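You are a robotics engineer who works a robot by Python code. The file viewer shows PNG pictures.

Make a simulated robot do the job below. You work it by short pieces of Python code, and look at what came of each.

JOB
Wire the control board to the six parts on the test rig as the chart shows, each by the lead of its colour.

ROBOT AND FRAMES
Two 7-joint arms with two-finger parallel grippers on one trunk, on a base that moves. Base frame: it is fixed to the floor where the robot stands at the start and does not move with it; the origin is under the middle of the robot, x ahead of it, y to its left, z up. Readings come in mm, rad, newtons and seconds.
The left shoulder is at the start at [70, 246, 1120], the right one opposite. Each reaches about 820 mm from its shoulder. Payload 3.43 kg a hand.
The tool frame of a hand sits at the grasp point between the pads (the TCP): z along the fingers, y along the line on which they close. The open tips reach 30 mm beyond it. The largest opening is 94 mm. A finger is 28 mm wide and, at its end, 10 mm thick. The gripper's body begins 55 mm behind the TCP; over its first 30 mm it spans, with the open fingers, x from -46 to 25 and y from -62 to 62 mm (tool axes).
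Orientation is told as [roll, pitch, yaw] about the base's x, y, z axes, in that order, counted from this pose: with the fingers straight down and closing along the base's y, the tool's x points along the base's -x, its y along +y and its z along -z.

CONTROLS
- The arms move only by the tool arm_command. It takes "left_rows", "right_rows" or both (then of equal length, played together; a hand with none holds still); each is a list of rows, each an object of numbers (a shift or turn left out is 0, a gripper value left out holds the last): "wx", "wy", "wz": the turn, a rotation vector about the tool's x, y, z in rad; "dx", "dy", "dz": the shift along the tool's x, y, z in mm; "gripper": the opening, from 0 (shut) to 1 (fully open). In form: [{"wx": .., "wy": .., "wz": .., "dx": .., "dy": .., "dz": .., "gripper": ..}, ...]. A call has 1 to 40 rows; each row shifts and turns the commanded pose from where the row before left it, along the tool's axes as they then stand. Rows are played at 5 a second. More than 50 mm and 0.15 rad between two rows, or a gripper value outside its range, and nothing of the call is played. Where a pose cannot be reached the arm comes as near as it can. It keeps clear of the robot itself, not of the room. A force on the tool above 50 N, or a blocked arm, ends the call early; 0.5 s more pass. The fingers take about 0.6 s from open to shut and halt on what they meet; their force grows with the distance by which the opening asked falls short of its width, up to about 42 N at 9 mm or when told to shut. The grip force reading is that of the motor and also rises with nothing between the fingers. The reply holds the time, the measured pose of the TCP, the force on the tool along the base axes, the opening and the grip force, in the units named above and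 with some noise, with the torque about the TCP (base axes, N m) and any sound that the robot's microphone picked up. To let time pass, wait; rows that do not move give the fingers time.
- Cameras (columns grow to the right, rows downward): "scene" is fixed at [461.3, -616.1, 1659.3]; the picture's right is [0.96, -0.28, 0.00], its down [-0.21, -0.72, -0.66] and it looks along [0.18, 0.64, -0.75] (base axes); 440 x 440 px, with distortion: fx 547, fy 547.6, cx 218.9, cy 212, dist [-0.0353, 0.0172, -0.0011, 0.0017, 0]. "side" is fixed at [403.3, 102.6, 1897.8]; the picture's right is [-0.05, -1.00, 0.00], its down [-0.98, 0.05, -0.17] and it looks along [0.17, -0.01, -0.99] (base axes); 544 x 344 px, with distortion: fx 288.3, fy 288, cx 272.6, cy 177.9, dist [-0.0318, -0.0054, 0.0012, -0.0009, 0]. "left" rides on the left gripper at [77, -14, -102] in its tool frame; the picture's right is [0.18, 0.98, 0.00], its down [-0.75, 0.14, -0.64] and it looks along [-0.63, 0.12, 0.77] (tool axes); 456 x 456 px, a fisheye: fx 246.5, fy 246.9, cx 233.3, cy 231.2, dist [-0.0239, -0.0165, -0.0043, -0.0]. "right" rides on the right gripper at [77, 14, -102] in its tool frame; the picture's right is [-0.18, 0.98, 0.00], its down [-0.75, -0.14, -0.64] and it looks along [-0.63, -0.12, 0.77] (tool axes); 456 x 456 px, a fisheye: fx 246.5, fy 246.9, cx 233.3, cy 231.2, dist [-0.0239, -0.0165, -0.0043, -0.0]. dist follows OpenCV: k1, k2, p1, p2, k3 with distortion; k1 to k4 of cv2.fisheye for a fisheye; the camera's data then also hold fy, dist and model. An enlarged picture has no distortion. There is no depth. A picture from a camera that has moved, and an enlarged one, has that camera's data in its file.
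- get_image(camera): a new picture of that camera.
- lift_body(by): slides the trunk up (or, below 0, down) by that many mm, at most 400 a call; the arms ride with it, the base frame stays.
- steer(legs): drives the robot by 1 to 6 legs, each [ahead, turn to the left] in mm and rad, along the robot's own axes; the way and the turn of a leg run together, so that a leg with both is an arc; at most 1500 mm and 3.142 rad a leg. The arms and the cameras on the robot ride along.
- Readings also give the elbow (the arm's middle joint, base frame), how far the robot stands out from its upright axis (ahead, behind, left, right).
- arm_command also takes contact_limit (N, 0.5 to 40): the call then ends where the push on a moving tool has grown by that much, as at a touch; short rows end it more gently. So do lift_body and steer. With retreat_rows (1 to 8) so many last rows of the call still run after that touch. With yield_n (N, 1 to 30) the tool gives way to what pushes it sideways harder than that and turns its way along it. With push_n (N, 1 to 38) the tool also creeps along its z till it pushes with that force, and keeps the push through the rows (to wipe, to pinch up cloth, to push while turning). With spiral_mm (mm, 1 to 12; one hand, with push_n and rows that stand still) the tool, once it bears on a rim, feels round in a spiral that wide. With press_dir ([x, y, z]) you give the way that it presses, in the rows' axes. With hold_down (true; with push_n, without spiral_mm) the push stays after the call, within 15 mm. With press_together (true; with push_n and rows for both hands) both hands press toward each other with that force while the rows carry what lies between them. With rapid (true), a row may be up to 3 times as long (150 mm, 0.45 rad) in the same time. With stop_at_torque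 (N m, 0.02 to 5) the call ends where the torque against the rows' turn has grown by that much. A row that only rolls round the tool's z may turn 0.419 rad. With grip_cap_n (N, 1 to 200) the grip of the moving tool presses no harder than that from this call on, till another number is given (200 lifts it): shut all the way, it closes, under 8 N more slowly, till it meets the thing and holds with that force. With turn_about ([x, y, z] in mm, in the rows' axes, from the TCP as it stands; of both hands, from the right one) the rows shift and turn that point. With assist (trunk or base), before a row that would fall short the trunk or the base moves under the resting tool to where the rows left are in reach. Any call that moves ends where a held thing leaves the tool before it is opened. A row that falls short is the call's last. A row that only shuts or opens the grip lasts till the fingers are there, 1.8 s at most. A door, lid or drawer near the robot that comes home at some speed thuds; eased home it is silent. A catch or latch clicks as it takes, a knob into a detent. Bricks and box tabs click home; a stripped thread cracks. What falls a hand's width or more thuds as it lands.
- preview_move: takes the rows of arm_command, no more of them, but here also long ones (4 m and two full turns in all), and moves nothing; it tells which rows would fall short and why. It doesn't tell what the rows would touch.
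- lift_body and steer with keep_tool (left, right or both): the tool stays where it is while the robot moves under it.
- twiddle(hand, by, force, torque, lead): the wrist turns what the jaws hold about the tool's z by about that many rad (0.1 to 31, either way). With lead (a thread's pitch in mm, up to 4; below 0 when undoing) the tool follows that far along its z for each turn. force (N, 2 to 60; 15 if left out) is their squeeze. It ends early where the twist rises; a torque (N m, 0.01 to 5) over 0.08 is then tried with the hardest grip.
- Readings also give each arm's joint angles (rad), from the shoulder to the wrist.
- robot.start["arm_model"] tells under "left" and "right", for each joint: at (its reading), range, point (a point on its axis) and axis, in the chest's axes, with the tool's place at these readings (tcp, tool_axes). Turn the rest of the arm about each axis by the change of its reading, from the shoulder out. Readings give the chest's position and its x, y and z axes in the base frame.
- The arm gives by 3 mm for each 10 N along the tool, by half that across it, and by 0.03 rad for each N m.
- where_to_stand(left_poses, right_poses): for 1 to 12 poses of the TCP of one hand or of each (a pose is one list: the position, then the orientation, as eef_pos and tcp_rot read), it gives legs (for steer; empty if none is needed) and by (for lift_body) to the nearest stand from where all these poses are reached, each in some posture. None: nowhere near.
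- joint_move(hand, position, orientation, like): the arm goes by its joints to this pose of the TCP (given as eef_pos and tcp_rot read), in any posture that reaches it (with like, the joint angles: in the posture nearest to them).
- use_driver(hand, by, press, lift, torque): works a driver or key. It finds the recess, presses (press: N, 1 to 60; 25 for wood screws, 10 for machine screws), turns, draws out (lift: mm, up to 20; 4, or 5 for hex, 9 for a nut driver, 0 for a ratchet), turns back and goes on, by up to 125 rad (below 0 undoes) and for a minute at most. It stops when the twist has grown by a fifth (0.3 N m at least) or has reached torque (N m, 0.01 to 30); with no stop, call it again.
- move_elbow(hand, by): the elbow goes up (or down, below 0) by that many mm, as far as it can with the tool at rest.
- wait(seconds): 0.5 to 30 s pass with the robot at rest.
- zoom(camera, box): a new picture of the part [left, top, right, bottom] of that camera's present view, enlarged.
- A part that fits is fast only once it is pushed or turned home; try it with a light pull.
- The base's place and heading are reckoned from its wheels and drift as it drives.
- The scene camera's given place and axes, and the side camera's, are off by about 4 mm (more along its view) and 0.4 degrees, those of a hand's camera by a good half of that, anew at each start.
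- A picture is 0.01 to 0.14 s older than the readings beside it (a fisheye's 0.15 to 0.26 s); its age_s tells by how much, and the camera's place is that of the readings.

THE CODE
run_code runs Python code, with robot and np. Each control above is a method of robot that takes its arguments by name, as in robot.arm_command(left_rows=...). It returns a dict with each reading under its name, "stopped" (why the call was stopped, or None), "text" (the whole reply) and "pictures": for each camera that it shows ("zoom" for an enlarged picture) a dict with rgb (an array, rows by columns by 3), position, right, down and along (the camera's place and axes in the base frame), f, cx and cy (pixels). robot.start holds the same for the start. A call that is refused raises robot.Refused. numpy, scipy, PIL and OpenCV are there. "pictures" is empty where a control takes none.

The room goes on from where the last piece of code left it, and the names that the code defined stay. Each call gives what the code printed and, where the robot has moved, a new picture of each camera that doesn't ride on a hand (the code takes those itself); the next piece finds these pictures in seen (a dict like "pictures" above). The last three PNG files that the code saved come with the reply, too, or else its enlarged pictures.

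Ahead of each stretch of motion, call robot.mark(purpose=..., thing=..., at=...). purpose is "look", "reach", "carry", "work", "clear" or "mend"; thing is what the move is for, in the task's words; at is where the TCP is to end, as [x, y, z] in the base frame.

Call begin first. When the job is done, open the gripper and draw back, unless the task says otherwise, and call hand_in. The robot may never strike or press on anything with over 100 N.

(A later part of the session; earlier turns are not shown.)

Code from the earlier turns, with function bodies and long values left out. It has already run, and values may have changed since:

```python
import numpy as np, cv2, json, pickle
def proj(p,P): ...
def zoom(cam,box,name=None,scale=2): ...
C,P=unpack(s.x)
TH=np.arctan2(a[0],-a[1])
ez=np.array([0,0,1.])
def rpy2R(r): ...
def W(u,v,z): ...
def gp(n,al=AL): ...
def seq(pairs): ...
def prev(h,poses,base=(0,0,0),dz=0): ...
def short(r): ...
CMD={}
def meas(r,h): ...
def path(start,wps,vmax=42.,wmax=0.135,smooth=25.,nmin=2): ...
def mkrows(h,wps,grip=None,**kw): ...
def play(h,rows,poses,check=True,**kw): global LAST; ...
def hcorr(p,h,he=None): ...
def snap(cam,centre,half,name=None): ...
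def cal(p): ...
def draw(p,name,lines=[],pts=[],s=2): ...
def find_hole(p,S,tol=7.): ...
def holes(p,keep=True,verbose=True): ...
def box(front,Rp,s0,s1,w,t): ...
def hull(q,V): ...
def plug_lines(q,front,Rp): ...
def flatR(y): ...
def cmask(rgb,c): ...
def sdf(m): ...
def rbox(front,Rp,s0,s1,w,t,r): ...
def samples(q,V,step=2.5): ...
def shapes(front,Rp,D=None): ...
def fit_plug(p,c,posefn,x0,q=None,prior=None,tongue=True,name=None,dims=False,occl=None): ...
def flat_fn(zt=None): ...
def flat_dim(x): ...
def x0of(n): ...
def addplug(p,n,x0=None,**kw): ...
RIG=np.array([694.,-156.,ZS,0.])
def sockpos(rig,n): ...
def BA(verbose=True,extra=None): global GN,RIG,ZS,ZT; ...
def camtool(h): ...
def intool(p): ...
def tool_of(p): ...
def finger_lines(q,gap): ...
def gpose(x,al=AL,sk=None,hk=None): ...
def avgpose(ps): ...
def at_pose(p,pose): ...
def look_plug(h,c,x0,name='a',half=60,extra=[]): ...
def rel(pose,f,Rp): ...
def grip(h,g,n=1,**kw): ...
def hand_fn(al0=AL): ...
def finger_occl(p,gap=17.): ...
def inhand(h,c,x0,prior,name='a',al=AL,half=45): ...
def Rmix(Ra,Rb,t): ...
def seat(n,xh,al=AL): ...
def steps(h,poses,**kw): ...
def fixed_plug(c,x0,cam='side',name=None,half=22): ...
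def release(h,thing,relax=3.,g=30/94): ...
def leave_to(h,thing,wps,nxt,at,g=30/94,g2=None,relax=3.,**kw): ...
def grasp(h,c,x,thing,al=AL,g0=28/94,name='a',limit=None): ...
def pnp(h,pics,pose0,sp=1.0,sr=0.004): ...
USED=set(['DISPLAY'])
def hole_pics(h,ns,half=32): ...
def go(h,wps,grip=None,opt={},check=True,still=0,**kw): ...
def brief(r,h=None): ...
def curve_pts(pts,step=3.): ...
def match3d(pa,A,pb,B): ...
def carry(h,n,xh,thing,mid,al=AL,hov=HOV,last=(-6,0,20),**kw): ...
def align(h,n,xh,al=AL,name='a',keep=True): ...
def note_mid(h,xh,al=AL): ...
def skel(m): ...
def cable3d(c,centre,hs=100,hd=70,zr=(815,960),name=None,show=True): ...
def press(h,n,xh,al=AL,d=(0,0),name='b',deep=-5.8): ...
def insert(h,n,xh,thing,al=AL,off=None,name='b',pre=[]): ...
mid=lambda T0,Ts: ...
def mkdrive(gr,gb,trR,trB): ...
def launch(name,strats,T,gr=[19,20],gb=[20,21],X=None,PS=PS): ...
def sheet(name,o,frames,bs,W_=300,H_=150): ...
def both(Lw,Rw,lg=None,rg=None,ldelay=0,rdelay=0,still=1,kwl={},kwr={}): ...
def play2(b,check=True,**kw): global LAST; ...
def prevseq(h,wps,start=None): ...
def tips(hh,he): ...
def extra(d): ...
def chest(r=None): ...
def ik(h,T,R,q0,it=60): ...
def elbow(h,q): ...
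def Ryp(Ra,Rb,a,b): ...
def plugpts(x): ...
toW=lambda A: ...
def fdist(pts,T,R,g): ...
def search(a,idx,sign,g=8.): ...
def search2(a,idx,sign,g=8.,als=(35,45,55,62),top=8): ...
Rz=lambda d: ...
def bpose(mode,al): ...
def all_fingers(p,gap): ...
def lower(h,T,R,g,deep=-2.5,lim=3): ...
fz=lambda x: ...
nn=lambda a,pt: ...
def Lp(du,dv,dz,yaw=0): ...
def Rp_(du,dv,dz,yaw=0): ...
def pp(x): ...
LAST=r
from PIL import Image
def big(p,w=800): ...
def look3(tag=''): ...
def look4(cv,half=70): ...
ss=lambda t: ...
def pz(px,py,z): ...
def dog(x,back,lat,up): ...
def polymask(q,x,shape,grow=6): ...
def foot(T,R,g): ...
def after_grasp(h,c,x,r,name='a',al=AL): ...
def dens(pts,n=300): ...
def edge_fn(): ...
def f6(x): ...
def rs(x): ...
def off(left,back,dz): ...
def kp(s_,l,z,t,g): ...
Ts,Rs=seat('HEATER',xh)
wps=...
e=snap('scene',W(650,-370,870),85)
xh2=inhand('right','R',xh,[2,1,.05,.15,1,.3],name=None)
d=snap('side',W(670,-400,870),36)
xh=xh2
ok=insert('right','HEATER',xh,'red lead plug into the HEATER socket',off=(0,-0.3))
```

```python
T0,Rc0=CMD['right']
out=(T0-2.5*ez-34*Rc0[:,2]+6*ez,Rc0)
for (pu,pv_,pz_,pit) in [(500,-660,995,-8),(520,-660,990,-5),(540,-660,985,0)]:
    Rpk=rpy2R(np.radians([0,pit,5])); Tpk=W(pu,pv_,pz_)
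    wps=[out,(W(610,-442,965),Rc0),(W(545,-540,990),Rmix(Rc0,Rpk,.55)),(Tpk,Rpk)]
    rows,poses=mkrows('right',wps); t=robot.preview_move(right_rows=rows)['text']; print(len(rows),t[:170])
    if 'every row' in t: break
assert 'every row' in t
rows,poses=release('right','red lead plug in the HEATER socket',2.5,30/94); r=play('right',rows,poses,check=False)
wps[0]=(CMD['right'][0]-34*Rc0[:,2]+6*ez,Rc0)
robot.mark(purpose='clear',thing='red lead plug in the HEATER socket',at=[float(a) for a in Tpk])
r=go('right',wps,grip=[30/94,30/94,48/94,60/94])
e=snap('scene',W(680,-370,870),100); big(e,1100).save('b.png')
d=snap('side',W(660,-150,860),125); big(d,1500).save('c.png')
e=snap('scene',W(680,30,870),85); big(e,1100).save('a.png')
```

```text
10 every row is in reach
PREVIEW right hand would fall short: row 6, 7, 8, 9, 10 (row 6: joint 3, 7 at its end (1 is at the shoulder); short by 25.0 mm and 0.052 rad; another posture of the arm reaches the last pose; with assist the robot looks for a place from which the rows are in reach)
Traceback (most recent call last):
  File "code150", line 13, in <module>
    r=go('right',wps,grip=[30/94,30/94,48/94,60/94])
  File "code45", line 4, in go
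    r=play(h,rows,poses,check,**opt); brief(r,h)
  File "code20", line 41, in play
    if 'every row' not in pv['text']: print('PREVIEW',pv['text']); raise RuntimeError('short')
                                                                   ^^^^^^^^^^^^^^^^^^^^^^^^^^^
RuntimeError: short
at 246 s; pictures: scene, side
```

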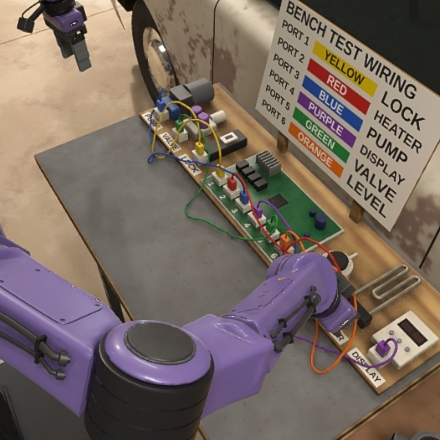

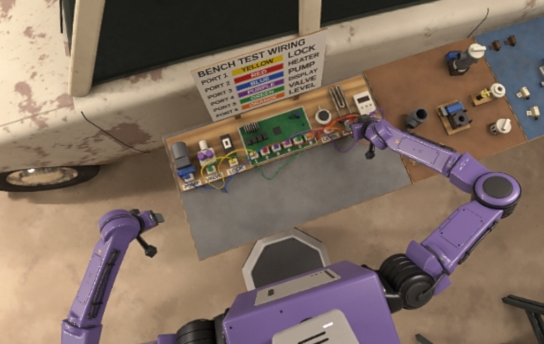

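```python
T0,Rc0=CMD['right']
out=(T0-34*Rc0[:,2]+6*ez,Rc0)
for (pu,pv_,pz_,pit,yw) in [(500,-660,995,-5,-45),(520,-650,990,0,-55),(520,-620,985,5,-60)]:
    Rpk=rpy2R(np.radians([0,pit,yw])); Tpk=W(pu,pv_,pz_)
    wps=[out,(W(612,-442,965),Ryp(Rc0,Rpk,.12,.1)),(W(550,-535,990),Ryp(Rc0,Rpk,.6,.6)),(Tpk,Rpk)]
    rows,poses=mkrows('right',wps); t=robot.preview_move(right_rows=rows)['text']; print(len(rows),t[:170])
    qq=np.array(LAST['right_joint angles']); Q=[]
    for T_,R_ in poses: qq,ok=ik('right',T_,R_,qq); Q.append(qq)
    print(np.min(Q,0).round(2),np.max(Q,0).round(2))
    if 'every row' in t: break
robot.mark(purpose='clear',thing='red lead plug in the HEATER socket',at=[float(a) for a in Tpk])
r=go('right',wps,grip=[30/94,30/94,48/94,60/94])
e=snap('scene',W(680,30,870),85); big(e,1100).save('a.png')
e=snap('scene',W(680,-370,870),110); big(e,1100).save('b.png')
d=snap('side',W(660,-150,860),125); big(d,1500).save('c.png')
```

```text
12 every row is in reach
[ 2.05  1.22  0.5   1.62  0.66  0.63 -2.9 ] [ 2.46  1.83  0.84  2.09  0.96  1.98 -2.47]
right uvz [ 498.78 -658.9   998.2 ] rpy [ -0.1  -5.1 -45. ] F [-0.8 -0.6 -0.4] gap 59.7 0.1 q [ 2.38  1.81  0.87  1.63  0.68  1.98 -2.9 ] t 249.3 chest z 1205.1
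rows 12 err [-1.22  1.1   3.2 ] [-0.15  0.01  0.01]
at 249 s; pictures: scene, side, a.png, b.png, c.png
```

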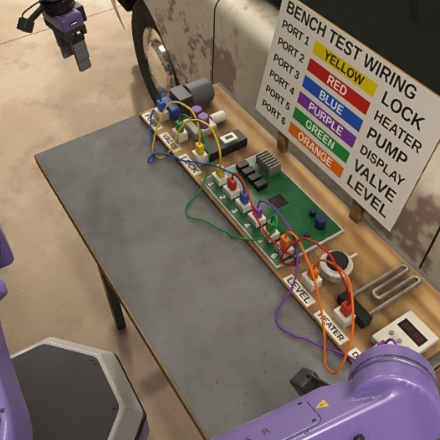

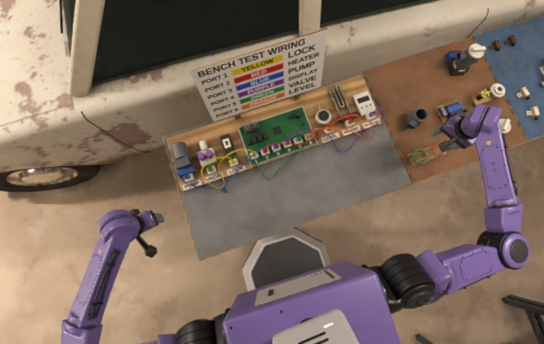

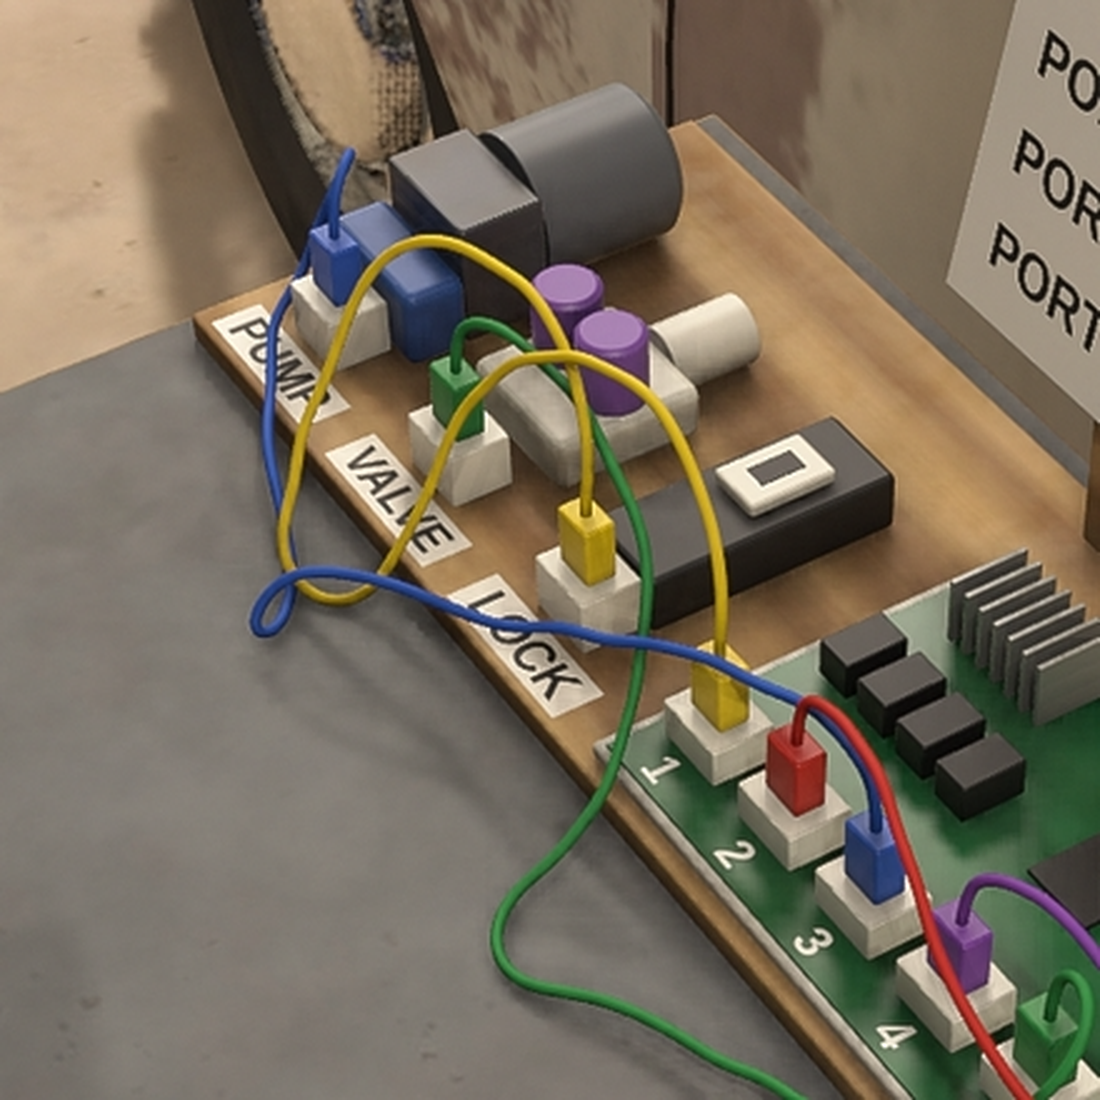

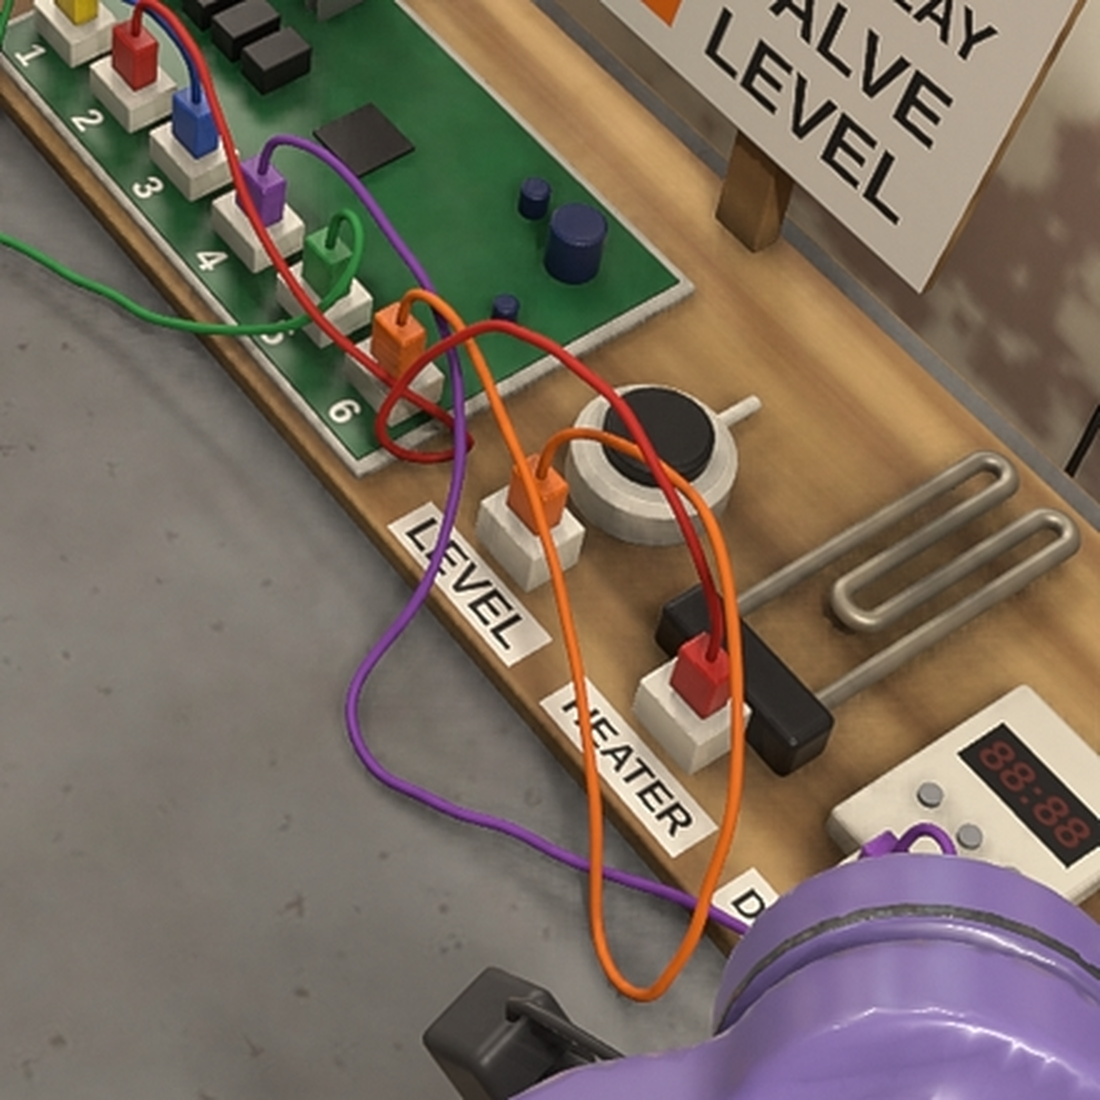

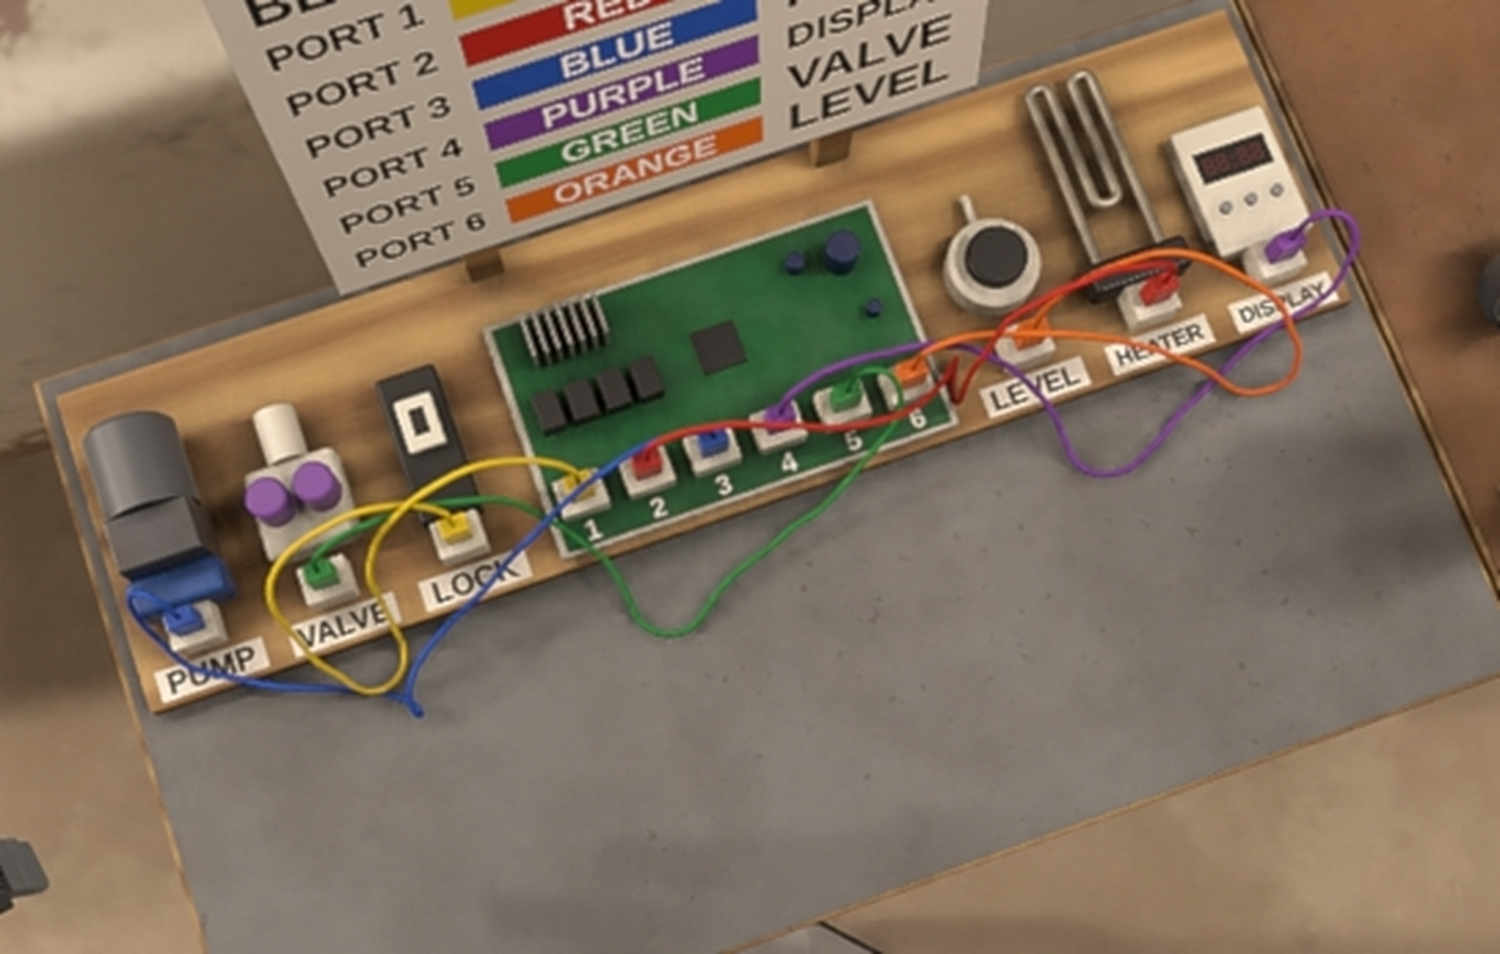

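```python
from PIL import ImageDraw
names=['p1','p2','p3','p4','p5','p6','LOCK','HEATER','PUMP','DISPLAY','VALVE','LEVEL']
yaw=TH+RIG[3]; u_=np.array([np.cos(yaw),np.sin(yaw),0]); v_=np.array([-np.sin(yaw),np.cos(yaw),0]); Rseat=np.c_[-ez,-v_,-u_]
sheet=Image.new('RGB',(6*280,2*320))
for i,n in enumerate(names):
    cam='side' if n=='DISPLAY' else 'scene'
    p=snap(cam,P[n]+12*ez,37 if cam=='scene' else 23); q=cal(p)
    im=Image.fromarray(p['rgb']).resize((p['rgb'].shape[1]*3,p['rgb'].shape[0]*3),Image.LANCZOS); dr=ImageDraw.Draw(im)
    hl=(hull(q,shapes(P[n],Rseat)[0])+.5)*3; dr.line([tuple(x) for x in np.r_[hl,hl[:1]]],fill=(0,255,255),width=1)
    c=(proj(q,P[n]+12*ez)+.5)*3; s_=q['f']/((P[n]-q['position'])@q['along'])*3*24
    t=im.crop((int(c[0]-s_),int(c[1]-s_*8/7),int(c[0]+s_),int(c[1]+s_*8/7))).resize((280,320),Image.LANCZOS); ImageDraw.Draw(t).text((4,4),n,fill=(255,255,0))
    sheet.paste(t,((i%6)*280,(i//6)*320))
sheet.save('a.png')
ch=zoom('scene',[240,0,440,235]); pr=snap('right',P['DISPLAY']+12*ez,45)
im=Image.new('RGB',(1500,800)); im.paste(big(ch,700).crop((0,0,700,800)),(0,0)); im.paste(big(pr,800),(700,0)); im.save('b.png')
s0=robot.start['pictures']['side']['rgb']; s1=robot.get_image(camera='side')['pictures']['side']['rgb']
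Image.fromarray(np.r_[s0,s1]).resize((1088,1376),Image.LANCZOS).save('c.png')
print(sorted(USED))
```

```text
['DISPLAY', 'HEATER', 'LEVEL', 'LOCK', 'PUMP', 'VALVE', 'p1', 'p2', 'p3', 'p4', 'p5', 'p6']
at 249 s; pictures: a.png, b.png, c.png
```

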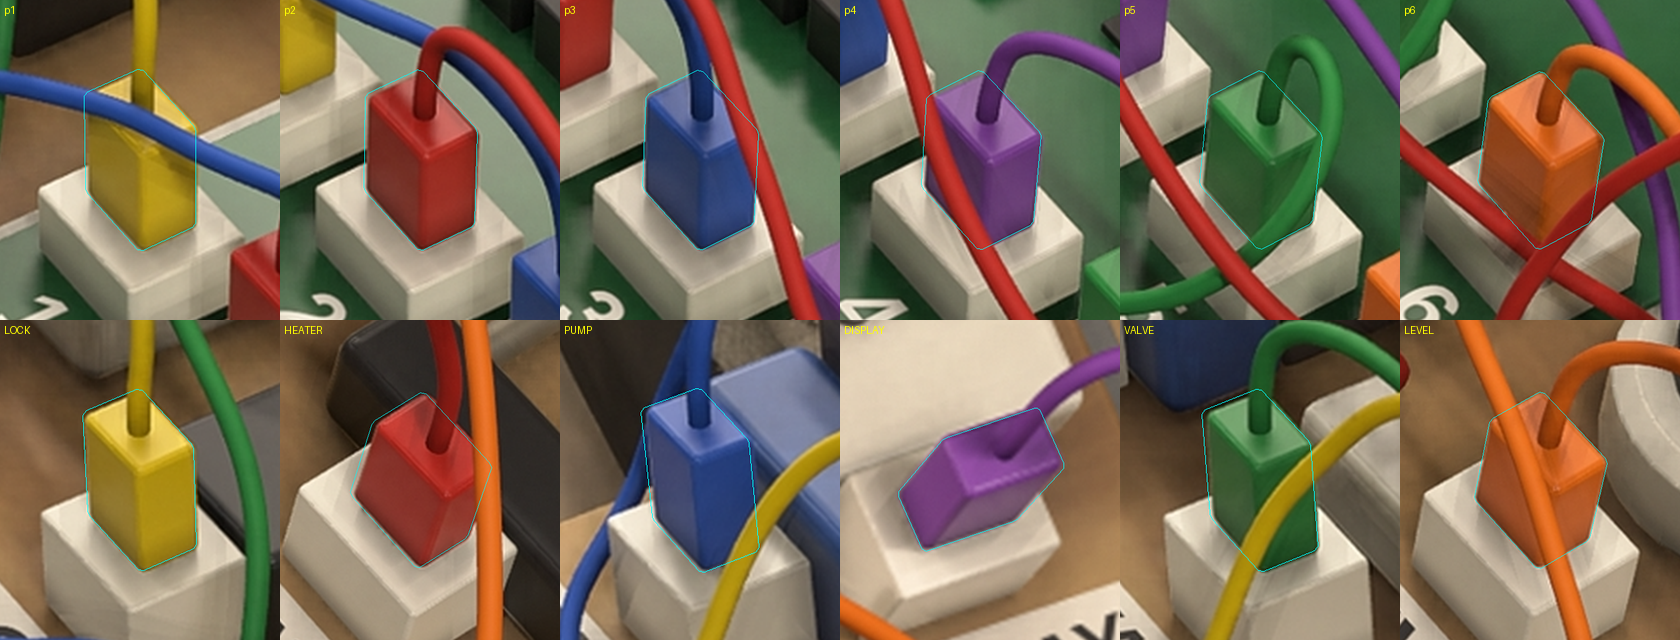

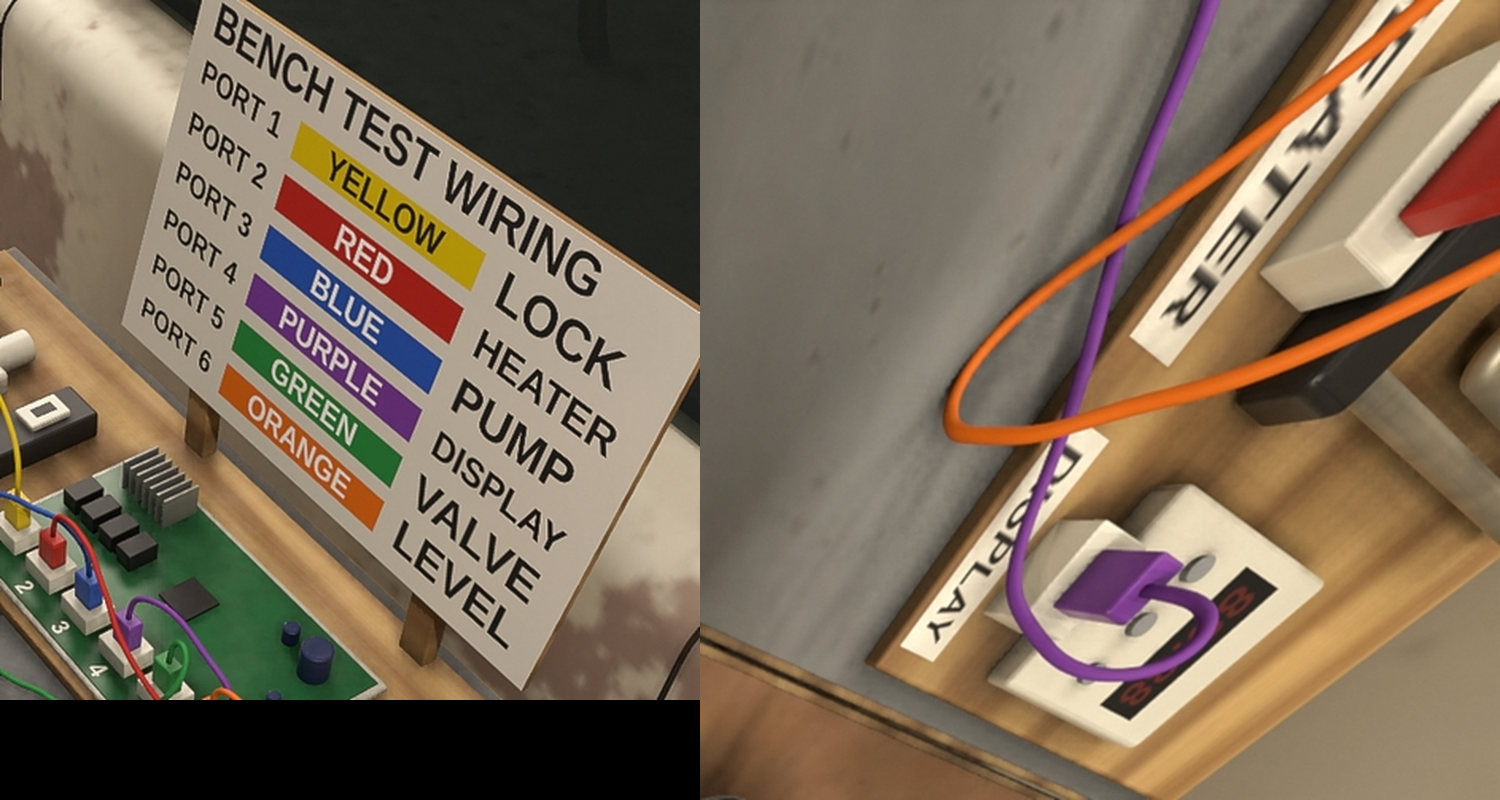

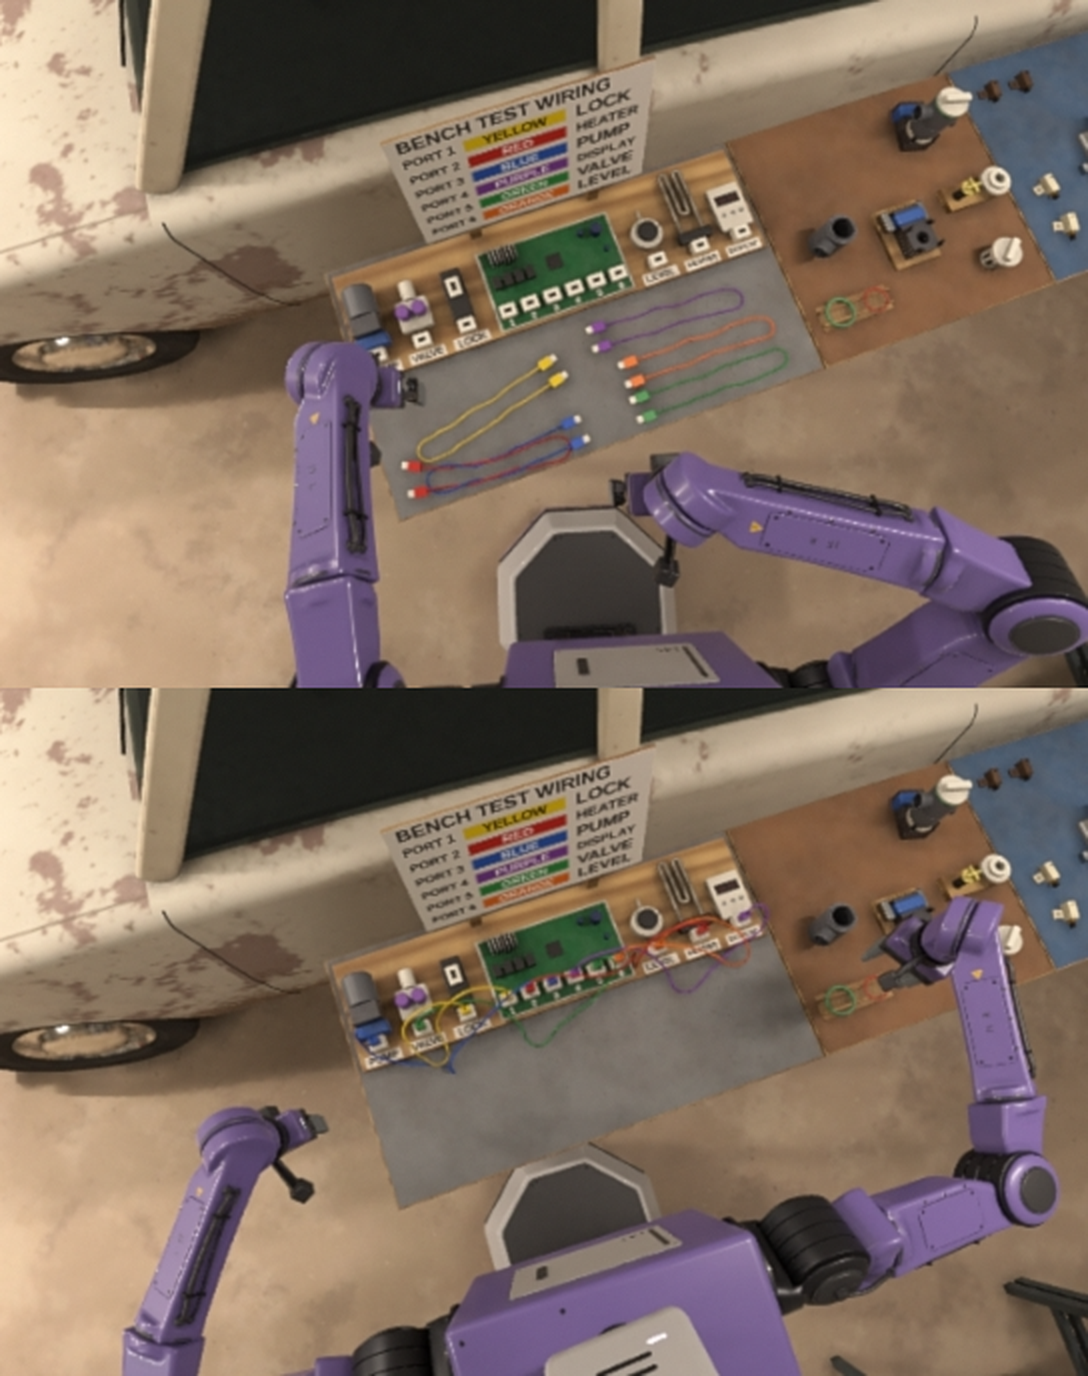

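Request:
hand_in()

```text
Handed in.
```

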